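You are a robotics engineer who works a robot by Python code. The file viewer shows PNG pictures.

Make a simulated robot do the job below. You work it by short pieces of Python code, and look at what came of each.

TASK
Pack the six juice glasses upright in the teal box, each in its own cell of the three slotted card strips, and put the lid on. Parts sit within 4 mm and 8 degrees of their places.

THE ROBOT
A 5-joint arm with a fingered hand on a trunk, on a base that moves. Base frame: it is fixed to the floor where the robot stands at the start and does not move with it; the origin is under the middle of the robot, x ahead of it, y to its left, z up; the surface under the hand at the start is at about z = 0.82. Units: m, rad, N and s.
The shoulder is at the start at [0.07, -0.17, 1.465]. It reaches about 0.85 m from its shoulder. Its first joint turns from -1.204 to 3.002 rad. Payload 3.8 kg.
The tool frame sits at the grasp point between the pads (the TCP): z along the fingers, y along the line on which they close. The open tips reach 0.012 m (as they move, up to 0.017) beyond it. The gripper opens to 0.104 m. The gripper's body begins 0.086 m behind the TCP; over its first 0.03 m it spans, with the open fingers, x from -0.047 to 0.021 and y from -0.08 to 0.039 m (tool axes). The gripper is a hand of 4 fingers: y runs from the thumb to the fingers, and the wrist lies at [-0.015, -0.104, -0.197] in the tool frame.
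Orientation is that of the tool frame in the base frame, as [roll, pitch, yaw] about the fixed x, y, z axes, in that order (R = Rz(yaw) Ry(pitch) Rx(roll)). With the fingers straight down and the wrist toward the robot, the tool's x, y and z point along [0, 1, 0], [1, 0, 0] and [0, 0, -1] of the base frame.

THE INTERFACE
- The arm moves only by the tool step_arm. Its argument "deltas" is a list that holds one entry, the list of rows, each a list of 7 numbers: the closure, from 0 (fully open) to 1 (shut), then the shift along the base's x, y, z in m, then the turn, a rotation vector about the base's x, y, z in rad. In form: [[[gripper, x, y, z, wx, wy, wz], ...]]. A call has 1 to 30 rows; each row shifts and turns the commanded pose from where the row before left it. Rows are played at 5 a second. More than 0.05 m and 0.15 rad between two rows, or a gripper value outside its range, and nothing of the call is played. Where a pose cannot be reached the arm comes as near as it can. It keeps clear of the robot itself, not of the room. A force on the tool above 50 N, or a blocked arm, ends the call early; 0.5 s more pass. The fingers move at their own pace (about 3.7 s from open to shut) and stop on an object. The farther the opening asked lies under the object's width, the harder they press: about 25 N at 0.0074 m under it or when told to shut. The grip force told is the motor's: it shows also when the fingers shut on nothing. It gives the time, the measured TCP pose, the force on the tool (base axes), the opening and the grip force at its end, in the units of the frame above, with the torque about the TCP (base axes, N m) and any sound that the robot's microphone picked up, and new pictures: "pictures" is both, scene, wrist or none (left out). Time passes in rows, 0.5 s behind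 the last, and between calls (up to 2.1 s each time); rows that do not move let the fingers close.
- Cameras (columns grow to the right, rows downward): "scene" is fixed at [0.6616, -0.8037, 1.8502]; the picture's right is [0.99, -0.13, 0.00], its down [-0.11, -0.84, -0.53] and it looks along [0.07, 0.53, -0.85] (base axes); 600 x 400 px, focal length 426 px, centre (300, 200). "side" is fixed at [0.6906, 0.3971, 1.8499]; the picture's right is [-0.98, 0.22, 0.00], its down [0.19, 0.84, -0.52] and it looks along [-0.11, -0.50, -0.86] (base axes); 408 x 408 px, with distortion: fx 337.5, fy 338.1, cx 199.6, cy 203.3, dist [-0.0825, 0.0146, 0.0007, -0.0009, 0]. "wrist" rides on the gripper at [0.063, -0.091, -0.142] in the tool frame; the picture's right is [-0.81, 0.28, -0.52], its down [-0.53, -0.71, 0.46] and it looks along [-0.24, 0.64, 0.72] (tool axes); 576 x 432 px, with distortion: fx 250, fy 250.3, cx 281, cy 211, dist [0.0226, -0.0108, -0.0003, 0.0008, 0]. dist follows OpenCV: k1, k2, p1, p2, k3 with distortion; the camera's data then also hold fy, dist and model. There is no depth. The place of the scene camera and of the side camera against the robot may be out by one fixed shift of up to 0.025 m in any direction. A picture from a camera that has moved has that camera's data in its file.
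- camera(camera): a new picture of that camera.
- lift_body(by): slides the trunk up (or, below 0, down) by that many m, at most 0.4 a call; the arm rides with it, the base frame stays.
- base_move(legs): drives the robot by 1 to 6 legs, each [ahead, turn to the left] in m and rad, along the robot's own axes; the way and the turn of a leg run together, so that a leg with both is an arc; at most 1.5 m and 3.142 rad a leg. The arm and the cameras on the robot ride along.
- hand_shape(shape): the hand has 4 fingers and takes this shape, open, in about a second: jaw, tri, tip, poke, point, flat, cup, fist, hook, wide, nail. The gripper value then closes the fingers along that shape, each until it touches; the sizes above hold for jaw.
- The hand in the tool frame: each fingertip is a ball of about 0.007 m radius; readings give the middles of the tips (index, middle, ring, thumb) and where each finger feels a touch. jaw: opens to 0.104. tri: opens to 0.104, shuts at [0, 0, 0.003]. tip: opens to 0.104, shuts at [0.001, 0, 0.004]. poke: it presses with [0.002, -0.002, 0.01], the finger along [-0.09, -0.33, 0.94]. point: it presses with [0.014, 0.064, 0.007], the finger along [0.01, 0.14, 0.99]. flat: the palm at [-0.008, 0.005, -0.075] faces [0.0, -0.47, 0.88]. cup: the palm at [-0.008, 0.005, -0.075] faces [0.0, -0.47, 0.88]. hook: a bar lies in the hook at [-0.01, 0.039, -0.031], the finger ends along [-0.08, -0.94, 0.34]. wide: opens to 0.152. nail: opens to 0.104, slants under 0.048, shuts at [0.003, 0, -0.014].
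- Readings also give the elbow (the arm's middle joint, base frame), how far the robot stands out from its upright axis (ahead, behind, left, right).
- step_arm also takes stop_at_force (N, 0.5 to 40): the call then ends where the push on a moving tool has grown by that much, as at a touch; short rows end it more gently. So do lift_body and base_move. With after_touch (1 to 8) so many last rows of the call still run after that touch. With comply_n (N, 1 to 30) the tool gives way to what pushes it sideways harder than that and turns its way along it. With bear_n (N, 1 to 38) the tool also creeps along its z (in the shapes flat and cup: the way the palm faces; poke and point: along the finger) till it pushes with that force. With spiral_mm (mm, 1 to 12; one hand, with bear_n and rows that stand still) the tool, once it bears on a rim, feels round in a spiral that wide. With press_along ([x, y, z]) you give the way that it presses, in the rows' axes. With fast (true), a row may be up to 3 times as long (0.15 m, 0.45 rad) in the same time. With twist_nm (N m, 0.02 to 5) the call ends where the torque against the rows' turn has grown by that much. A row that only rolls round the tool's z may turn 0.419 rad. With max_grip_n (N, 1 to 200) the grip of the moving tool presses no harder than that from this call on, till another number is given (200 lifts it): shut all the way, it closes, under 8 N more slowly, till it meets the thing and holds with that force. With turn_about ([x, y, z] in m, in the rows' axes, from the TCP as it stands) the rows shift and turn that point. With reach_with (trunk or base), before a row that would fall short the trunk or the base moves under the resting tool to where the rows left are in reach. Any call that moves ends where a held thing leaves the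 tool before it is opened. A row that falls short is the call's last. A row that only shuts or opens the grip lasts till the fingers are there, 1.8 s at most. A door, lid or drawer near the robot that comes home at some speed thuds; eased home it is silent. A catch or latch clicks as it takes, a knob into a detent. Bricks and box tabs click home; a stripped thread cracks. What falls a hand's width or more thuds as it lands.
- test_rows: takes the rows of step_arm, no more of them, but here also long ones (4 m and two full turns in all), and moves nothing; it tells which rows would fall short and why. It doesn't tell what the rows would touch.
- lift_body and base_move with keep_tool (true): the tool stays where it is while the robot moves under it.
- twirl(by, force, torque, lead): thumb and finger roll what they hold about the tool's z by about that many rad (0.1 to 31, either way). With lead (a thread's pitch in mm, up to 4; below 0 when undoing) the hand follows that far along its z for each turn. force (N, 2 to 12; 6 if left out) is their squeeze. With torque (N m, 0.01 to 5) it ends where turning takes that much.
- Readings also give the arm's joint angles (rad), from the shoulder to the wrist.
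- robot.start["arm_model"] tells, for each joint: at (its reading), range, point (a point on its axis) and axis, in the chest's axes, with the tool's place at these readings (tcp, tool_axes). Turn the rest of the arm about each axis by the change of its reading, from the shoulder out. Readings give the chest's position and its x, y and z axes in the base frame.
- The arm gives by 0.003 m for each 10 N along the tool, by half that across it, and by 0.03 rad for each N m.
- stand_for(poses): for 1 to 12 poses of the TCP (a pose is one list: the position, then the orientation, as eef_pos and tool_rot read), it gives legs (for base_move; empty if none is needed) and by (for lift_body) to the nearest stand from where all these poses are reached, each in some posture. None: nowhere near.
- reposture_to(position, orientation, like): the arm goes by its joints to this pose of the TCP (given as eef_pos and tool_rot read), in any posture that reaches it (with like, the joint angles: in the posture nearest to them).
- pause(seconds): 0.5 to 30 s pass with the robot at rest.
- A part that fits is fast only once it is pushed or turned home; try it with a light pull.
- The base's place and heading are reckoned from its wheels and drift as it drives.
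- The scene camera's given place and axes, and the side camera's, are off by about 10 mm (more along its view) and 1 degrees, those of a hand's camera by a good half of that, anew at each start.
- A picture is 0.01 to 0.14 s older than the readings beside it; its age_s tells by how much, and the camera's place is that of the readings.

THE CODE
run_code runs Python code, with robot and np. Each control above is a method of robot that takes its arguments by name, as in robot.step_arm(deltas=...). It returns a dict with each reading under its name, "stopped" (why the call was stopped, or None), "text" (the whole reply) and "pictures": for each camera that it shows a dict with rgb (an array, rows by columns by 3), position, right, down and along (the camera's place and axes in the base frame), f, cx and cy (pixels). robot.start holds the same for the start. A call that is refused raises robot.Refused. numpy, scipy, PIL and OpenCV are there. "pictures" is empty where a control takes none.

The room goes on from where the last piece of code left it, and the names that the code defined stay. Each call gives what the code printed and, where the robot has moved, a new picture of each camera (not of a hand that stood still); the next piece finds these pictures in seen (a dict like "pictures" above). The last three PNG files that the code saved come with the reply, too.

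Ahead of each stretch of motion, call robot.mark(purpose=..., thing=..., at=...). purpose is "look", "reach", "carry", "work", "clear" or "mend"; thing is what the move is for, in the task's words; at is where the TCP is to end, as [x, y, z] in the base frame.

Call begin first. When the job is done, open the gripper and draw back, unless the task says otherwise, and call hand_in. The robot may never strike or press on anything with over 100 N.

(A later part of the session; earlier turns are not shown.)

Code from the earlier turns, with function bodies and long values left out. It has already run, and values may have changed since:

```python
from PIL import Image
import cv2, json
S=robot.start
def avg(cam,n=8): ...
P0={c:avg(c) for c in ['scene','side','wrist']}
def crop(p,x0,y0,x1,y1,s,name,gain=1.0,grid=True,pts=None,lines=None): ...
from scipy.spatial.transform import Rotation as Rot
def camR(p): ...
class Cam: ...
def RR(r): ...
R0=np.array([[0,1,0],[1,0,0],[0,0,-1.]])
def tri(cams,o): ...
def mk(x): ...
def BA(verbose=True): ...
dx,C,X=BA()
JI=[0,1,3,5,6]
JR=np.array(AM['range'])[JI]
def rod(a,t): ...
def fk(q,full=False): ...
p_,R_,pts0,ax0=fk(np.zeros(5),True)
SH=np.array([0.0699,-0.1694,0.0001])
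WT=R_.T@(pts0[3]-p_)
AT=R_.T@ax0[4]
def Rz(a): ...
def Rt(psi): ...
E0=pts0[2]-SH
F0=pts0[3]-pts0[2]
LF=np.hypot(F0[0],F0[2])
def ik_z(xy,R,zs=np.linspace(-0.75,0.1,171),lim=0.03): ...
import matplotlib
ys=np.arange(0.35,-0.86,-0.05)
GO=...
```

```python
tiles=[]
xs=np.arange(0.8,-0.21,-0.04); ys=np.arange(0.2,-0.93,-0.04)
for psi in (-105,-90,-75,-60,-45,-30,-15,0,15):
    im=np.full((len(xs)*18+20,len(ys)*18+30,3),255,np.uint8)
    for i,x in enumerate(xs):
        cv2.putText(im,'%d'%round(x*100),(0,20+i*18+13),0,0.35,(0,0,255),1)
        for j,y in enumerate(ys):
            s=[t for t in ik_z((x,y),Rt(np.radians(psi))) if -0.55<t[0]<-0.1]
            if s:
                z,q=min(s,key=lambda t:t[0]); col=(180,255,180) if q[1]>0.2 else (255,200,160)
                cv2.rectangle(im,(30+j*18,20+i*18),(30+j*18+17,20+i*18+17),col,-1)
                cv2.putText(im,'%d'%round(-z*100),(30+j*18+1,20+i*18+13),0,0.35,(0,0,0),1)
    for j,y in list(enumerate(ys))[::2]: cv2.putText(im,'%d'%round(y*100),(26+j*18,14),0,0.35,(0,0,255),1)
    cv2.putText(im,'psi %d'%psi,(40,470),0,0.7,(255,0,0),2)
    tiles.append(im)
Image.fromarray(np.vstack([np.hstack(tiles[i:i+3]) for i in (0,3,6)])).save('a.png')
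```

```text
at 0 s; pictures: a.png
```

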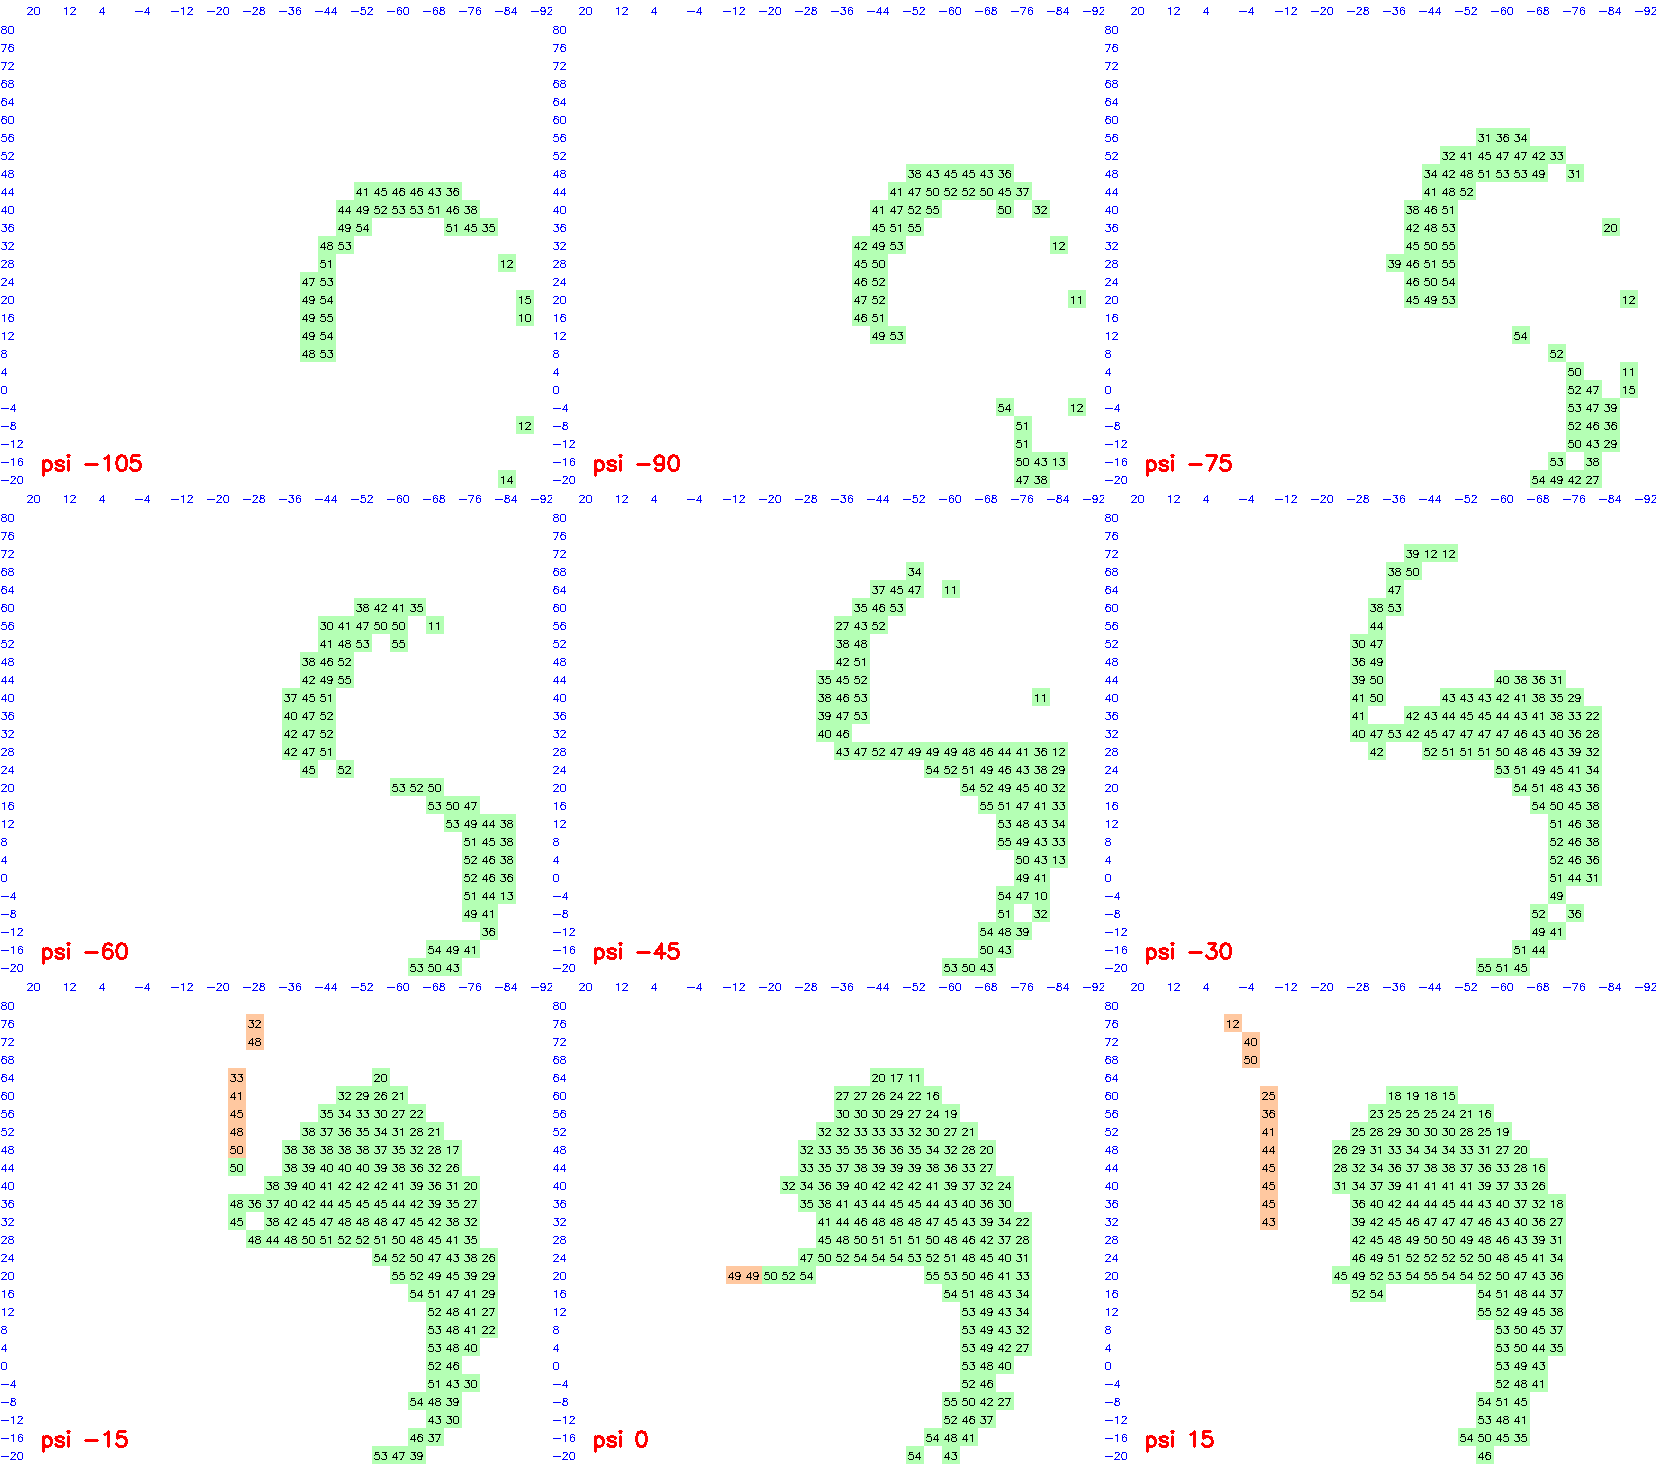

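```python
import time
TH=np.radians(6.7)
def T2W(u,v): return (Rz(TH)@[u,v,0])[:2]
def W2T(p): return (Rz(-TH)@[p[0],p[1],0])[:2]
def solA(x,y,psi,zmin=-0.53):
    s=[t for t in ik_z((x,y),Rt(psi),zs=np.linspace(-0.7,-0.1,41),lim=0.0) if zmin<t[0]<-0.15 and t[1][0]<0.2 and t[1][1]>0.9]
    return min(s,key=lambda t:t[0]) if s else None
def rel(st,u,v,psi):
    h=np.radians(st[2]); d=Rz(-h)@[u-st[0],v-st[1],0]; return d[0],d[1],np.radians(psi)-h
def cond(q):
    p,R,pts,ax=fk(q,True)
    J=np.vstack([np.cross(ax,p-pts).T[:2]/0.3,ax.T]); return np.linalg.svd(J)[1][-1]
def marg(q): return min((q-JR[:,0]).min(),(JR[:,1]-q).min())
def score(st,poses,zmin=-0.53):
    m=9
    for P_ in poses:
        s=solA(*rel(st,*P_),zmin=zmin)
        if s is None: return -1
        m=min(m,marg(s[1]),cond(s[1]))
    return m
poses1=[(0.589,0.1165,0),(0.548,-0.173,90),(0.477,0.115,0),(0.548,-0.14,0),(0.548,-0.107,90),(0.533,0.115,0)]
t=time.time();res=[]
for u0 in np.arange(-0.05,0.26,0.02):
  for v0 in np.arange(0.15,0.6,0.02):
    for h in range(-10,45,4):
        sc=score((u0,v0,h),poses1)
        if sc>0: res.append((sc,u0,v0,h))
res.sort(reverse=True);print(time.time()-t,np.array(res[:12]))
for a in [(0.4,-0.3,0),(0.4,-0.4,0),(0.4,-0.5,0),(0.3,-0.5,0),(0.5,-0.5,0),(0.3,-0.7,0),(0.1,-0.7,0),(0.4,-0.5,-15),(0.35,-0.5,-30),(0.4,-0.5,30),(0.4,-0.5,60),(0.4,-0.4,60),(0.4,-0.4,90),(0.1,-0.78,-45)]:
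    s=solA(a[0],a[1],np.radians(a[2])); print(a,s,s and cond(s[1]))
for a in [(0.42,-0.42,-60),(0.58,-0.56,-60),(0.44,-0.36,-45),(0.64,-0.48,-45),(0.45,-0.6,-90),(0.25,-0.42,-90)]:
    print(a,[(round(z,3),q,round(cond(q),3)) for z,q in ik_z(a[:2],Rt(np.radians(a[2])))])
```

```text
2.107473611831665 [[ 0.0754  0.07    0.35   10.    ]
 [ 0.0397  0.05    0.33   14.    ]
 [ 0.0349  0.09    0.37   10.    ]
 [ 0.0337  0.07    0.35   14.    ]
 [ 0.0335  0.05    0.33   18.    ]
 [ 0.0307  0.09    0.35   10.    ]
 [ 0.0294  0.07    0.33   14.    ]
 [ 0.0294  0.13    0.39    2.    ]
 [ 0.0293  0.07    0.33   10.    ]
 [ 0.0245  0.11    0.37    6.    ]
 [ 0.0174  0.17    0.41   -2.    ]
 [ 0.0127  0.09    0.35    6.    ]]
(0.4, -0.3, 0) (np.float64(-0.35105669209919677), array([-0.9251,  2.1124,  2.3122, -0.7415,  2.1124])) 0.22272948364941997
(0.4, -0.4, 0) (np.float64(-0.40379906704178337), array([-0.925 ,  1.7945,  1.9875, -0.4168,  1.7945])) 0.2785432308148707
(0.4, -0.5, 0) (np.float64(-0.4209029435329291), array([-0.925 ,  1.7019,  1.6431, -0.0724,  1.7019])) 0.35037302792820935
(0.3, -0.5, 0) (np.float64(-0.4959412844287351), array([-0.925 ,  1.3449,  1.622 , -0.0513,  1.3449])) 0.32172835036026814
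(0.5, -0.5, 0) (np.float64(-0.3407947937517454), array([-0.9251,  2.0365,  1.5084,  0.0623,  2.0365])) 0.3628422648474973
(0.3, -0.7, 0) (np.float64(-0.385868338789937), array([-0.925 ,  1.5466,  0.8659,  0.7048,  1.5466])) 0.3039432765577658
(0.1, -0.7, 0) (np.float64(-0.4642662167442324), array([-0.925 ,  1.1873,  0.6134,  0.9573,  1.1873])) 0.31061993257860787
(0.4, -0.5, -15) (np.float64(-0.4236520745670177), array([-0.9704,  1.751 ,  1.7318, -0.3201,  1.9641])) 0.2800508246244955
(0.35, -0.5, -30) (np.float64(-0.44983512305976986), array([-1.0162,  1.6454,  1.8416, -0.5775,  2.0811])) 0.18818618827274303
(0.4, -0.5, 30) (np.float64(-0.3961909977919734), array([-0.9295,  1.7678,  1.4482,  0.4344,  1.3455])) 0.38619945897422847
(0.4, -0.5, 60) (np.float64(-0.351701917117642), array([-0.9849,  1.9218,  1.2527,  0.9065,  1.0406])) 0.34990567570448583
(0.4, -0.4, 60) (np.float64(-0.37669838392878685), array([-0.9576,  1.9596,  1.6207,  0.5484,  1.0862])) 0.40054068309863583
(0.4, -0.4, 90) (np.float64(-0.35409494499301514), array([-1.0499,  2.1544,  1.456 ,  0.9203,  0.7615])) 0.3787641623868087
(0.1, -0.78, -45) (np.float64(-0.4619609333603487), array([-0.9027,  1.2097,  0.6361,  0.4624,  1.8437])) 0.3150472106052214
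(0.42, -0.42, -60) [(np.float64(-0.473), array([-0.1021,  0.5989,  1.823 , -1.4325,  1.1991]), np.float64(0.193))]
(0.58, -0.56, -60) [(np.float64(-0.467), array([ 0.6451,  0.5668,  0.7144, -0.9566,  0.7934]), np.float64(0.106)), (np.float64(-0.094), array([ 1.1353,  0.7074,  1.1856, -1.8256,  0.4728]), np.float64(0.288))]
(0.44, -0.36, -45) [(np.float64(-0.448), array([-0.0758,  0.5083,  1.9514, -1.4453,  0.9377]), np.float64(0.162))]
(0.64, -0.48, -45) [(np.float64(-0.455), array([ 0.7142,  0.4495,  0.7372, -0.9402,  0.577 ]), np.float64(0.08)), (np.float64(-0.101), array([ 1.1686,  0.5437,  1.1666, -1.7711,  0.343 ]), np.float64(0.221))]
(0.45, -0.6, -90) [(np.float64(-0.507), array([ 0.3256,  0.6719,  0.9707, -1.2291,  1.3703]), np.float64(0.169))]
(0.25, -0.42, -90) [(np.float64(-0.488), array([-0.53  ,  0.7179,  2.0989, -1.6835,  1.9098]), np.float64(0.236))]
at 0 s; pictures: none, as the robot has not moved
```

```python
from scipy.optimize import minimize
best=None
for r_ in res[:12]:
    o=minimize(lambda s:-score((s[0],s[1],s[2]*100),poses1),[r_[1],r_[2],r_[3]/100],method='Nelder-Mead',options=dict(xatol=1e-4,fatol=1e-4))
    if best is None or o.fun<best.fun: best=o
st=(best.x[0],best.x[1],best.x[2]*100);print(st,best.fun)
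for P_ in poses1:
    a=rel(st,*P_);s=solA(*a);print(P_,np.array(a),s,round(cond(s[1]),3))
# any-branch search
def solAny(x,y,psi,zmin=-0.53,tilt=0):
    R=Rt(psi)@rod([1,0,0],tilt)
    s=[t for t in ik_z((x,y),R,zs=np.linspace(-0.7,-0.1,41),lim=0.0) if zmin<t[0]<-0.2]
    return max(s,key=lambda t:min(marg(t[1]),cond(t[1]))) if s else None
def scoreAny(st,poses,zmin=-0.53,tilt=0):
    m=9
    for P_ in poses:
        s=solAny(*rel(st,*P_),zmin=zmin,tilt=tilt)
        if s is None: return -1
        m=min(m,marg(s[1]),cond(s[1]))
    return m
for pp,pl in ((0,90),(0,-90),(180,90)):
  ps=[(a,b,pp if c==0 else pl) for a,b,c in poses1]; res2=[]
  for u0 in np.arange(-0.15,0.26,0.03):
    for v0 in np.arange(-0.6,0.6,0.03):
      for h in range(-60,180,6):
        sc=scoreAny((u0,v0,h),ps)
        if sc>0: res2.append((sc,u0,v0,h))
  res2.sort(reverse=True);print(pp,pl,np.array(res2[:5]))
```

```text
(np.float64(0.06506035783690672), np.float64(0.3459063076571024), np.float64(9.887070728627798)) -0.08738929417220156
(0.589, 0.1165, 0) [ 0.4768 -0.316  -0.1726] (np.float64(-0.36559207006594446), array([-1.0645,  2.4739,  2.0631, -0.6602,  2.6191])) 0.232
(0.548, -0.173, 90) [ 0.3867 -0.5941  1.3982] (np.float64(-0.19270334571533596), array([-1.051 ,  2.0484,  0.5475,  1.7543,  0.8224])) 0.087
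(0.477, 0.115, 0) [ 0.3662 -0.2982 -0.1726] (np.float64(-0.35681303322799496), array([-0.9922,  2.0937,  2.4259, -0.9748,  2.2351])) 0.165
(0.548, -0.14, 0) [ 0.3923 -0.5616 -0.1726] (np.float64(-0.4226015543436291), array([-0.9438,  1.682 ,  1.4916, -0.025 ,  1.8209])) 0.342
(0.548, -0.107, 90) [ 0.398  -0.5291  1.3982] (np.float64(-0.30288056562872), array([-1.0644,  2.035 ,  0.9883,  1.3073,  0.8045])) 0.28
(0.533, 0.115, 0) [ 0.4213 -0.3078 -0.1726] (np.float64(-0.36273529968953294), array([-1.0287,  2.3176,  2.2505, -0.8212,  2.4609])) 0.206
0 90 [[ 0.0896 -0.03    0.15   30.    ]
 [ 0.083   0.      0.18   24.    ]
 [ 0.0825 -0.06    0.03   48.    ]
 [ 0.0812 -0.06    0.     54.    ]
 [ 0.0736 -0.06    0.06   42.    ]]
0 -90 [[ 0.1672  0.03    0.48    6.    ]
 [ 0.1651  0.03    0.45    6.    ]
 [ 0.1621  0.09    0.45    0.    ]
 [ 0.162   0.03    0.51    6.    ]
 [ 0.1618  0.15    0.45   -6.    ]]
180 90 []
at 0 s; pictures: none, as the robot has not moved
```

```python
G={g:W2T(tri(C,o)) for g,o in GO.items()};print(G)
# best margin over hand heading, on a grid
gx=np.arange(-0.3,0.8,0.02); gy=np.arange(-0.95,-0.1,0.02); gp=np.arange(-60,91,10)
M3=np.full((len(gx),len(gy),len(gp)),-0.2)
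for i,x in enumerate(gx):
    for j,y in enumerate(gy):
        for k,ps in enumerate(gp):
            s=solA(x,y,np.radians(ps),zmin=-0.48)
            if s: M3[i,j,k]=min(marg(s[1])+0.05,cond(s[1]))
from scipy.interpolate import RegularGridInterpolator as RGI
F3=RGI((gx,gy,gp),M3,bounds_error=False,fill_value=-1);F2=RGI((gx,gy),M3.max(2),bounds_error=False,fill_value=-1)
U,V,H=np.meshgrid(np.arange(-0.1,0.281,0.01),np.arange(-0.9,0.5,0.01),np.arange(-20,130,2.),indexing='ij')
def relv(u,v):
    c,s=np.cos(np.radians(H)),np.sin(np.radians(H)); return c*(u-U)+s*(v-V),-s*(u-U)+c*(v-V)
cells=[(0.548+a*0.0325,-0.14+b*0.065) for b in (-1,0,1) for a in (-1,1)]
SG={g:F2(np.stack(relv(*G[g]),-1)) for g in G}
for pc in (45,135,90):
  SC=[F3(np.stack(relv(*c)+(pc-H,),-1)) for c in cells]
  for gs in (['g1','g2','g3','g4'],['g1','g2','g3','g4','g5'],list(G)):
    sc=np.min(SC+[SG[g] for g in gs],0)
    for um in (0.1,0.16,0.22,0.28):
        s_=np.where(U<=um+1e-6,sc,-2); i=np.unravel_index(s_.argmax(),s_.shape); print(pc,len(gs),um,round(s_[i],3),round(U[i],2),round(V[i],2),H[i])
```

```text
{'g1': array([ 0.5444, -0.3137]), 'g2': array([ 0.6682, -0.3396]), 'g3': array([ 0.542 , -0.4045]), 'g4': array([ 0.6467, -0.4514]), 'g5': array([ 0.7308, -0.7077]), 'g6': array([ 0.96  , -0.7506])}
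45 4 0.1 0.276 -0.0 -0.02 26.0
45 4 0.16 0.276 -0.0 -0.02 26.0
45 4 0.22 0.276 -0.0 -0.02 26.0
45 4 0.28 0.276 -0.0 -0.02 26.0
45 5 0.1 0.094 -0.03 -0.3 56.0
45 5 0.16 0.094 -0.03 -0.3 56.0
45 5 0.22 0.094 -0.03 -0.3 56.0
45 5 0.28 0.094 -0.03 -0.3 56.0
45 6 0.1 -0.2 -0.1 -0.43 42.0
45 6 0.16 -0.2 -0.1 -0.43 42.0
45 6 0.22 -0.2 -0.1 -0.43 42.0
45 6 0.28 -0.2 -0.1 -0.43 42.0
135 4 0.1 0.08 -0.08 -0.31 68.0
135 4 0.16 0.08 -0.08 -0.31 68.0
135 4 0.22 0.08 -0.08 -0.31 68.0
135 4 0.28 0.08 -0.08 -0.31 68.0
135 5 0.1 -0.088 -0.01 -0.24 52.0
135 5 0.16 -0.088 -0.01 -0.24 52.0
135 5 0.22 -0.088 -0.01 -0.24 52.0
135 5 0.28 -0.088 -0.01 -0.24 52.0
135 6 0.1 -0.2 0.03 -0.65 92.0
135 6 0.16 -0.2 0.03 -0.65 92.0
135 6 0.22 -0.2 0.03 -0.65 92.0
135 6 0.28 -0.2 0.03 -0.65 92.0
90 4 0.1 0.245 -0.1 -0.22 52.0
90 4 0.16 0.245 -0.1 -0.22 52.0
90 4 0.22 0.245 -0.1 -0.22 52.0
90 4 0.28 0.245 -0.1 -0.22 52.0
90 5 0.1 0.172 -0.07 -0.45 70.0
90 5 0.16 0.172 -0.07 -0.45 70.0
90 5 0.22 0.172 -0.07 -0.45 70.0
90 5 0.28 0.172 -0.07 -0.45 70.0
90 6 0.1 -0.121 0.1 -0.66 84.0
90 6 0.16 -0.097 0.11 -0.63 82.0
90 6 0.22 -0.097 0.11 -0.63 82.0
90 6 0.28 -0.097 0.11 -0.63 82.0
at 0 s; pictures: none, as the robot has not moved
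```

```python
M3b=np.full((len(gx),len(gy),len(gp)),-0.2)
for i,x in enumerate(gx):
    for j,y in enumerate(gy):
        for k,ps in enumerate(gp):
            s=solA(x,y,np.radians(ps),zmin=-0.575)
            if s: M3b[i,j,k]=min(marg(s[1])+0.08,cond(s[1]))
F2b=RGI((gx,gy),M3b.max(2),bounds_error=False,fill_value=-1)
SG={g:F2b(np.stack(relv(*G[g]),-1)) for g in G}
for pcs in ([90,90,128,128,128,128],[138,138,138,138,100,100],[90,90,52,52,52,52]):
  SC=[F3(np.stack(relv(*c)+(pc-H,),-1)) for c,pc in zip(cells,pcs)]
  for gs in (['g1','g2','g3','g4'],['g1','g2','g3','g4','g5'],list(G)):
    sc=np.min(SC+[SG[g] for g in gs],0)
    for nm,ms in (('free',U<0.2),('g6ok',(U<0.2)&(np.hypot(U-0.96,V+0.751)<0.85))):
        s_=np.where(ms,sc,-2); i=np.unravel_index(s_.argmax(),s_.shape); print(pcs[2],len(gs),nm,round(s_[i],3),round(U[i],2),round(V[i],2),H[i])
for u0,v0 in [(0.1,-0.6),(0.15,-0.5),(0.15,-0.55),(0.15,-0.6),(0.13,-0.65),(0.2,-0.45),(0.2,-0.6)]:
    out=[]
    for P_ in [(0.892,-0.594,-2.4),(0.548,-0.14,0)]:
        out.append(max((round(scoreAny((u0,v0,h),[P_],zmin=-0.5),3),h) for h in np.arange(0,130,1.)))
    out.append(max((round(float(F2(rel((u0,v0,h),0.96,-0.751,0)[:2])),3),h) for h in range(0,130,2)))
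    print(u0,v0,np.array(out).ravel())
```

```text
128 4 free 0.256 0.01 -0.41 72.0
128 4 g6ok 0.241 0.13 -0.62 92.0
128 5 free 0.249 0.01 -0.38 68.0
128 5 g6ok 0.134 0.15 -0.5 78.0
128 6 free -0.143 0.18 -0.53 80.0
128 6 g6ok -0.143 0.18 -0.53 80.0
138 4 free 0.271 0.12 -0.67 96.0
138 4 g6ok 0.271 0.12 -0.67 96.0
138 5 free 0.266 0.06 -0.53 78.0
138 5 g6ok 0.222 0.12 -0.63 88.0
138 6 free 0.082 0.16 -0.63 86.0
138 6 g6ok 0.082 0.16 -0.63 86.0
52 4 free 0.283 -0.1 -0.22 48.0
52 4 g6ok -0.2 0.14 -0.53 68.0
52 5 free 0.212 0.02 -0.27 56.0
52 5 g6ok -0.2 0.14 -0.53 68.0
52 6 free -0.2 0.05 -0.49 78.0
52 6 g6ok -0.2 0.14 -0.53 68.0
0.1 -0.6 [  0.073 126.      0.202  98.      0.11   62.   ]
0.15 -0.5 [  0.083 112.      0.22   97.      0.187  60.   ]
0.15 -0.55 [  0.061 115.      0.212  99.      0.215  70.   ]
0.15 -0.6 [  0.083 124.      0.205 102.      0.238  70.   ]
0.13 -0.65 [  0.085  39.      0.194 103.      0.209  60.   ]
0.2 -0.45 [  0.035 110.      0.184 103.      0.252  64.   ]
0.2 -0.6 [  0.096  34.      0.174 106.      0.32   72.   ]
at 0 s; pictures: none, as the robot has not moved
```

```python
poses1=[(0.589,0.112,0),(0.548,-0.173,90),(0.477,0.115,0),(0.548,-0.144,0),(0.548,-0.107,90),(0.533,0.115,0)]
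def score1(st):
    m=9
    for P_ in poses1:
        s=solA(*rel(st,*P_))
        if s is None: return -1
        m=min(m,marg(s[1])*2.5,cond(s[1]))
    return m
res=[]
for u0 in np.arange(0.0,0.2,0.005):
  for v0 in np.arange(0.28,0.42,0.005):
    for h in np.arange(-2,24,1.):
        sc=score1((u0,v0,h))
        if sc>0: res.append((sc,u0,v0,h))
res.sort(reverse=True);print(np.array(res[:10]),len(res),np.mean(res,0))
st=res[0][1:]
for P_ in poses1:
    a=rel(st,*P_);s=solA(*a);print(P_,np.array(a),s,round(cond(s[1]),3))
print('legs',C['side'].onz((240,365.5),0),C['side'].onz((149,399),0),W2T(C['side'].onz((240,365.5),0)))
print('led',tri(C,{'scene':(77.9,303.6),'side':(321.2,243.2)}),'btn',tri(C,{'scene':(89.8,219.2),'side':(351.0,312.3)}))
```

```text
[[ 0.1582  0.065   0.335  11.    ]
 [ 0.1573  0.06    0.33   11.    ]
 [ 0.1547  0.07    0.34   11.    ]
 [ 0.1528  0.065   0.335  12.    ]
 [ 0.1527  0.06    0.335  13.    ]
 [ 0.1523  0.065   0.335  10.    ]
 [ 0.1481  0.065   0.34   12.    ]
 [ 0.148   0.06    0.33   12.    ]
 [ 0.1479  0.06    0.335  12.    ]
 [ 0.1474  0.07    0.34   10.    ]] 1409 [ 0.0507  0.0777  0.3465 12.1966]
(0.589, 0.112, 0) [ 0.4718 -0.3189 -0.192 ] (np.float64(-0.37039523411989517), array([-1.0783,  2.4643,  2.0685, -0.6822,  2.6267])) 0.224
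(0.548, -0.173, 90) [ 0.3772 -0.5908  1.3788] (np.float64(-0.23974984051040216), array([-1.0787,  2.0079,  0.661 ,  1.6201,  0.7911])) 0.161
(0.477, 0.115, 0) [ 0.3625 -0.2946 -0.192 ] (np.float64(-0.355117594673458), array([-1.0046,  2.119 ,  2.4477, -1.012 ,  2.2771])) 0.158
(0.548, -0.144, 0) [ 0.3827 -0.5624 -0.192 ] (np.float64(-0.43003474164638633), array([-0.9432,  1.6511,  1.5005, -0.0452,  1.8056])) 0.335
(0.548, -0.107, 90) [ 0.3898 -0.526   1.3788] (np.float64(-0.31919477653195877), array([-1.0742,  2.0126,  1.0291,  1.254 ,  0.7974])) 0.298
(0.533, 0.115, 0) [ 0.4174 -0.3053 -0.192 ] (np.float64(-0.364839220472705), array([-1.0451,  2.335 ,  2.2646, -0.8537,  2.4955])) 0.197
legs [0.4604 0.2714 0.    ] [0.9301 0.3259 0.    ] [0.4889 0.2158]
led [-0.0778 -0.1857  0.247 ] btn [-0.0779  0.1834  0.2533]
at 0 s; pictures: none, as the robot has not moved
```

```python
LOG=[]
def keep(r,show=True):
    global LAST
    LAST=r; LOG.append({k:v for k,v in r.items() if k!='pictures'})
    if show: print(r['text'])
    return r
tgt=T2W(0.066,0.336); print(tgt)
robot.mark(purpose='reach',thing='long slotted card strip',at=[0.571,0.181,0.863])
r=keep(robot.base_move(legs=[[0,float(np.arctan2(tgt[1],tgt[0]))]]))
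```

```text
[0.0263 0.3414]
clock: 4.3
eef_pos: [0.3381, 0.4927, 1.1477]
tool_rot: [3.141, 0.0, 3.076]
force: [-0.3, -0.4, -0.4]
wrist_torque: [0.03, 0.01, -0.02]
opening: 0.1036
finger_force: 0.0
shape: jaw
fingertips: [[0.0058, 0.0587, 0.0026], [-0.0107, 0.0592, 0.0034], [-0.0275, 0.0592, 0.0003], [0.0002, -0.0589, 0.0024]]
joint angles: [-0.925, 2.498, 0.0, 1.993, 0.0, -0.422, 2.499]
elbow: [0.3936, 0.2789, 1.605]
trunk travel left (down, up): [-0.917, 0.023]
robot x, y, heading: [-0.0032, -0.002, 1.503]
stands out: [0.591, 0.272, 0.309, 0.447]
chest position: [0.0011, 0.0003, 1.4645]
chest axes: [[0.0663, 0.9978, -0.0001], [-0.9978, 0.0663, 0.0002], [0.0002, 0.0001, 1.0]]
at 4 s; pictures: scene, wrist, side
```

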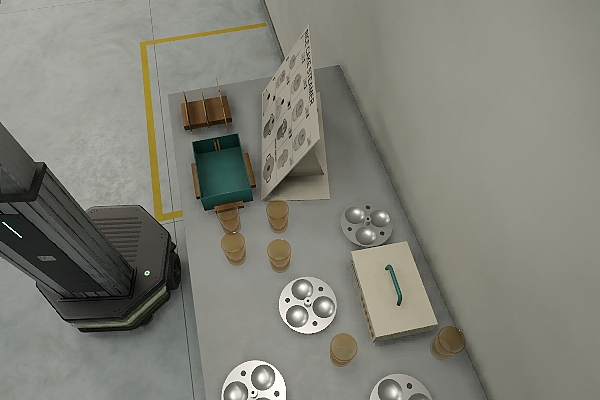

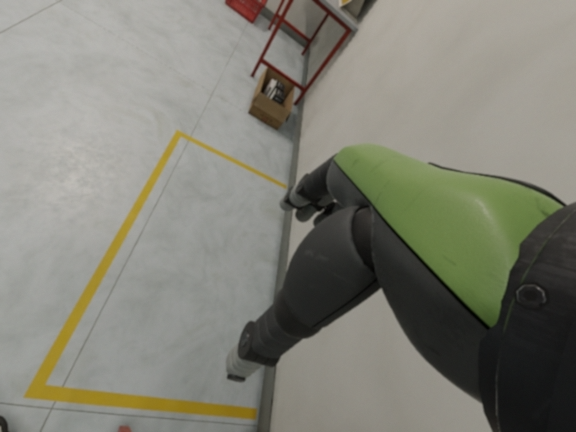

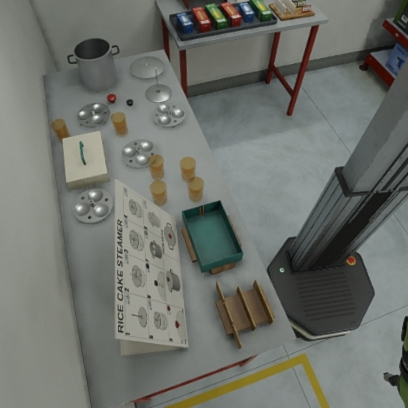

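```python
P1={c:avg(c) for c in ['scene','side','wrist']}
def blob(p,uv,kind,rad=5):
    im=np.array(p['rgb'],float); u,v=int(round(uv[0])),int(round(uv[1]))
    for it in range(3):
        w=im[v-rad:v+rad+1,u-rad:u+rad+1]
        s=w[...,1] if kind=='led' else w[...,0]-w[...,2]
        s=np.clip(s-np.median(s)-0.25*(s.max()-np.median(s)),0,0.4*(s.max()-np.median(s)))
        yy,xx=np.mgrid[-rad:rad+1,-rad:rad+1]; c=np.array([u+(s*xx).sum()/s.sum(),v+(s*yy).sum()/s.sum()]); u,v=int(round(c[0])),int(round(c[1]))
    return c
b0={'led':{'scene':blob(P0['scene'],(78,303.6),'led'),'side':blob(P0['side'],(321,243),'led')},'btn':{'scene':blob(P0['scene'],(90,219),'btn',7),'side':blob(P0['side'],(351,312),'btn',7)}}
b1={'led':{'scene':blob(P1['scene'],(147,273),'led'),'side':blob(P1['side'],(282,270),'led')},'btn':{'side':blob(P1['side'],(351,260),'btn',7)}}
print(b0,b1)
for b in (b0,b1):
    print(tri(C,b['led']),[C[k].onz(v,0.247) for k,v in b['led'].items()],[C[k].onz(v,0.253) for k,v in b['btn'].items()])
    d=C['side'].onz(b['btn']['side'],0.253)-C['side'].onz(b['led']['side'],0.247);print(np.arctan2(d[1],d[0])-np.pi/2,np.linalg.norm(d))
print({a:b for a,b in P1['wrist'].items() if a!='rgb'})
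crop(P1['scene'],170,70,270,230,8,'a.png',1.3)
```

```text
{'led': {'scene': array([ 77.9014, 303.5548]), 'side': array([321.2903, 243.1678])}, 'btn': {'scene': array([ 89.7503, 220.599 ]), 'side': array([350.0024, 311.8963])}} {'led': {'scene': array([146.656 , 272.6686]), 'side': array([281.3644, 269.6707])}, 'btn': {'side': array([350.9263, 260.5336])}}
[-0.0779 -0.1856  0.2473] [array([-0.0754, -0.1859,  0.247 ]), array([-0.0808, -0.186 ,  0.247 ])] [array([-0.074 ,  0.1757,  0.253 ]), array([-0.0776,  0.1804,  0.253 ])]
-0.008735537884003275 0.36648960164263994
[ 0.176  -0.0928  0.2494] [array([ 0.1764, -0.0919,  0.247 ]), array([ 0.1739, -0.0937,  0.247 ])] [array([-0.1921, -0.0594,  0.253 ])]
1.477447273748485 0.3676096786015293
{'position': array([0.2702, 0.4065, 1.2886]), 'right': array([0.8274, 0.2207, 0.5165]), 'down': array([ 0.4837, -0.7474, -0.4554]), 'along': array([ 0.2855,  0.6266, -0.7252]), 'f': 250.0, 'cx': 281.0, 'cy': 211.0, 'fy': 250.3, 'dist': array([ 0.0226, -0.0108, -0.0003,  0.0008,  0.    ]), 'model': 'radial', 'age_s': 0.046, 'sd': np.float64(5.189449167251443)}
at 4 s; pictures: a.png
```

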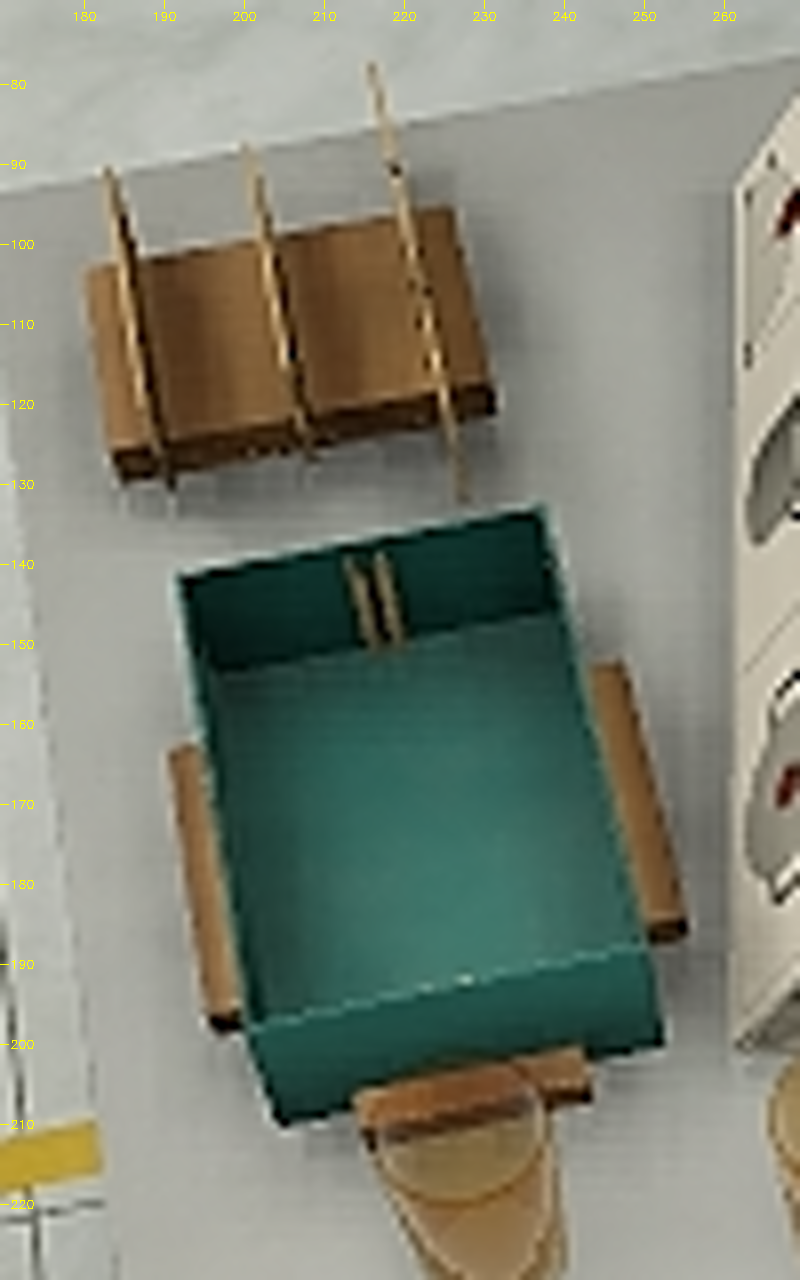

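```python
r=keep(robot.base_move(legs=[[0.342,0],[0,-1.18]]))
P2={c:avg(c) for c in ['scene','side','wrist']}
print({a:b for a,b in P2['wrist'].items() if a!='rgb'})
crop(P2['wrist'],0,0,576,432,2,'a.png',1.3)
```

```text
clock: 9.4
eef_pos: [0.6035, 0.2093, 1.1481]
tool_rot: [3.141, -0.001, 1.875]
force: [-1.1, -0.4, -0.8]
wrist_torque: [-0.01, 0.01, 0.03]
opening: 0.1036
finger_force: 0.0
shape: jaw
fingertips: [[0.0058, 0.0587, 0.0026], [-0.0107, 0.0592, 0.0034], [-0.0275, 0.0592, 0.0003], [0.0002, -0.0589, 0.0024]]
joint angles: [-0.925, 2.498, 0.0, 1.993, 0.0, -0.422, 2.498]
elbow: [0.4211, 0.0802, 1.6053]
trunk travel left (down, up): [-0.917, 0.023]
robot x, y, heading: [0.0205, 0.3482, 0.304]
stands out: [0.591, 0.272, 0.309, 0.448]
chest position: [0.0204, 0.3454, 1.4644]
chest axes: [[0.9543, 0.2989, 0.0002], [-0.2989, 0.9543, 0.0005], [-0.0001, -0.0005, 1.0]]
{'position': array([0.4985, 0.2388, 1.2897]), 'right': array([ 0.5046, -0.6915,  0.5169]), 'down': array([-0.5208, -0.7213, -0.4565]), 'along': array([ 0.6885, -0.0389, -0.7241]), 'f': 250.0, 'cx': 281.0, 'cy': 211.0, 'fy': 250.3, 'dist': array([ 0.0226, -0.0108, -0.0003,  0.0008,  0.    ]), 'model': 'radial', 'age_s': 0.016, 'sd': np.float64(5.471652470271928)}
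at 9 s; pictures: scene, wrist, side, a.png
```

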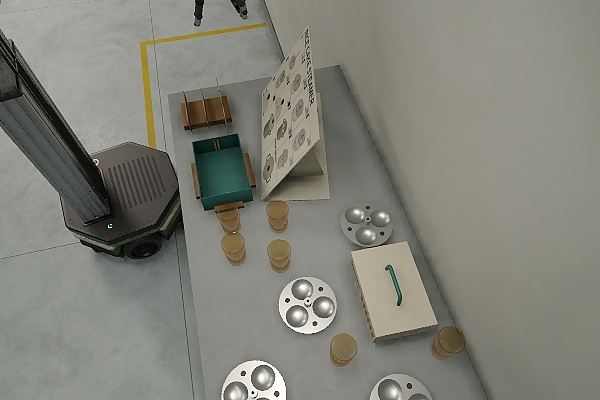

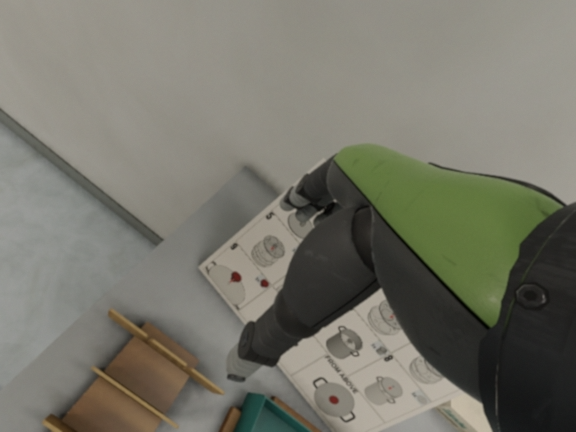

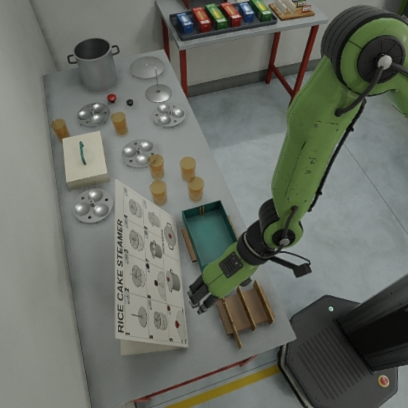

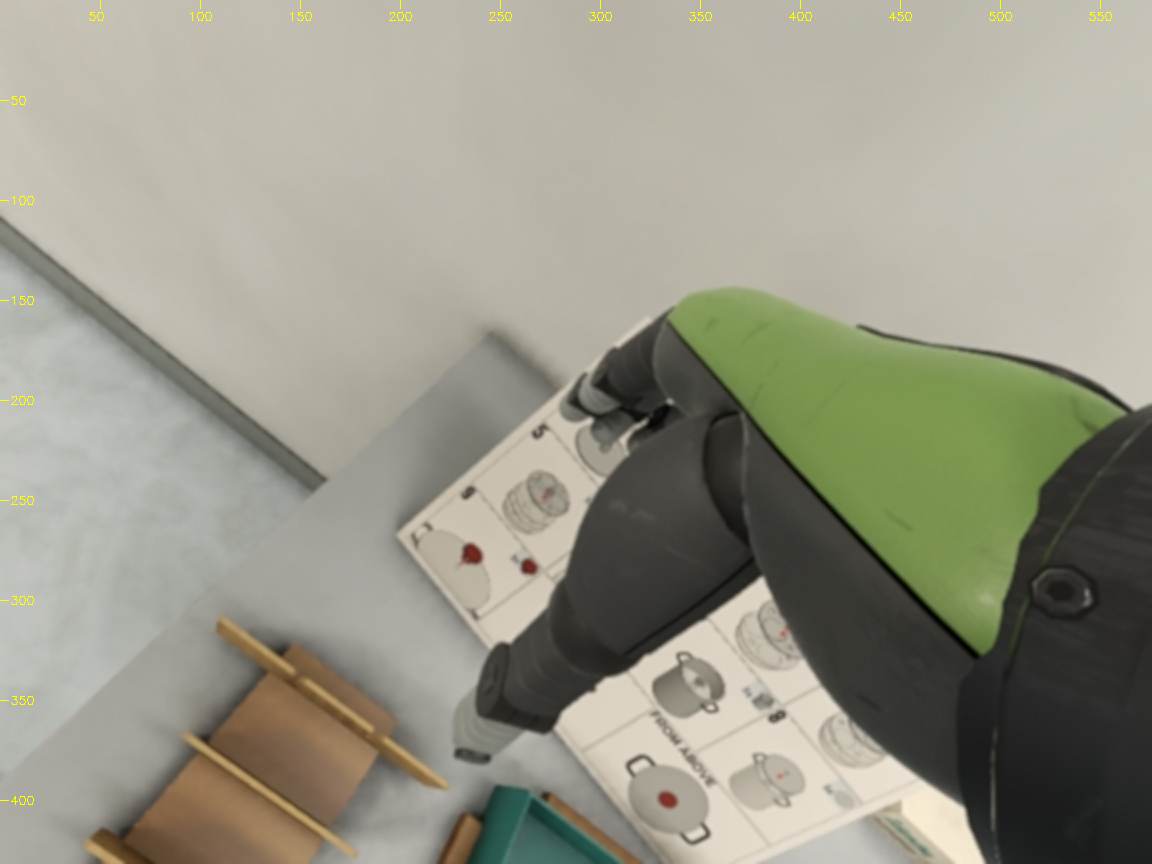

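```python
def chestT(r):
    Rc=np.array(r['chest axes']).T; U_,_,Vt=np.linalg.svd(Rc); return np.array(r['chest position']),U_@Vt
def qof(r): return np.array(r['joint angles'])[JI]
def fkw(r):
    c,Rc=chestT(r);p,R=fk(qof(r));return c+Rc@p,Rc@R
for r_,P_ in ((S,P0),(LOG[0],P1),(LOG[1],P2)):
    p,R=fkw(r_);Rr=RR(r_);w=P_['wrist']
    print(p-r_['eef_pos'],Rot.from_matrix(R@Rr.T).as_rotvec(),Rr.T@(w['position']-r_['eef_pos']),Rot.from_matrix(Rr.T@camR(w)).as_rotvec())
crop(P2['wrist'],30,290,330,432,5,'a.png',1.4)
crop(P2['wrist'],190,150,370,310,6,'b.png',1.4)
crop(P2['scene'],180,0,270,40,12,'c.png',1.6)
b2={'led':{'scene':blob(P2['scene'],(110,226),'led'),'side':blob(P2['side'],(331,308),'led')},'btn':{'side':blob(P2['side'],(384,381),'btn',7)}}
b=b2;l=C['side'].onz(b['led']['side'],0.247);d=C['side'].onz(b['btn']['side'],0.253)-l;h=np.arctan2(d[1],d[0])-np.pi/2+0.0087;print(h,np.linalg.norm(d),tri(C,b['led'])-Rz(h)@[-0.0779,-0.1856,0])
```

```text
[-0.0006 -0.     -0.0002] [0.0011 0.0001 0.0017] [ 0.0608 -0.0913 -0.1403] [-0.581   0.8427  2.4856]
[0.0009 0.0014 0.0004] [-0.0007  0.0007 -0.0014] [ 0.0621 -0.0904 -0.141 ] [-0.5819  0.8409  2.4886]
[-0.0005 -0.0004 -0.0001] [-0.0007  0.0002 -0.0005] [ 0.0597 -0.0913 -0.1416] [-0.5832  0.8426  2.487 ]
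0.2889449794726669 0.36619237475825317 [0.029  0.3427 0.248 ]
at 9 s; pictures: a.png, b.png, c.png
```

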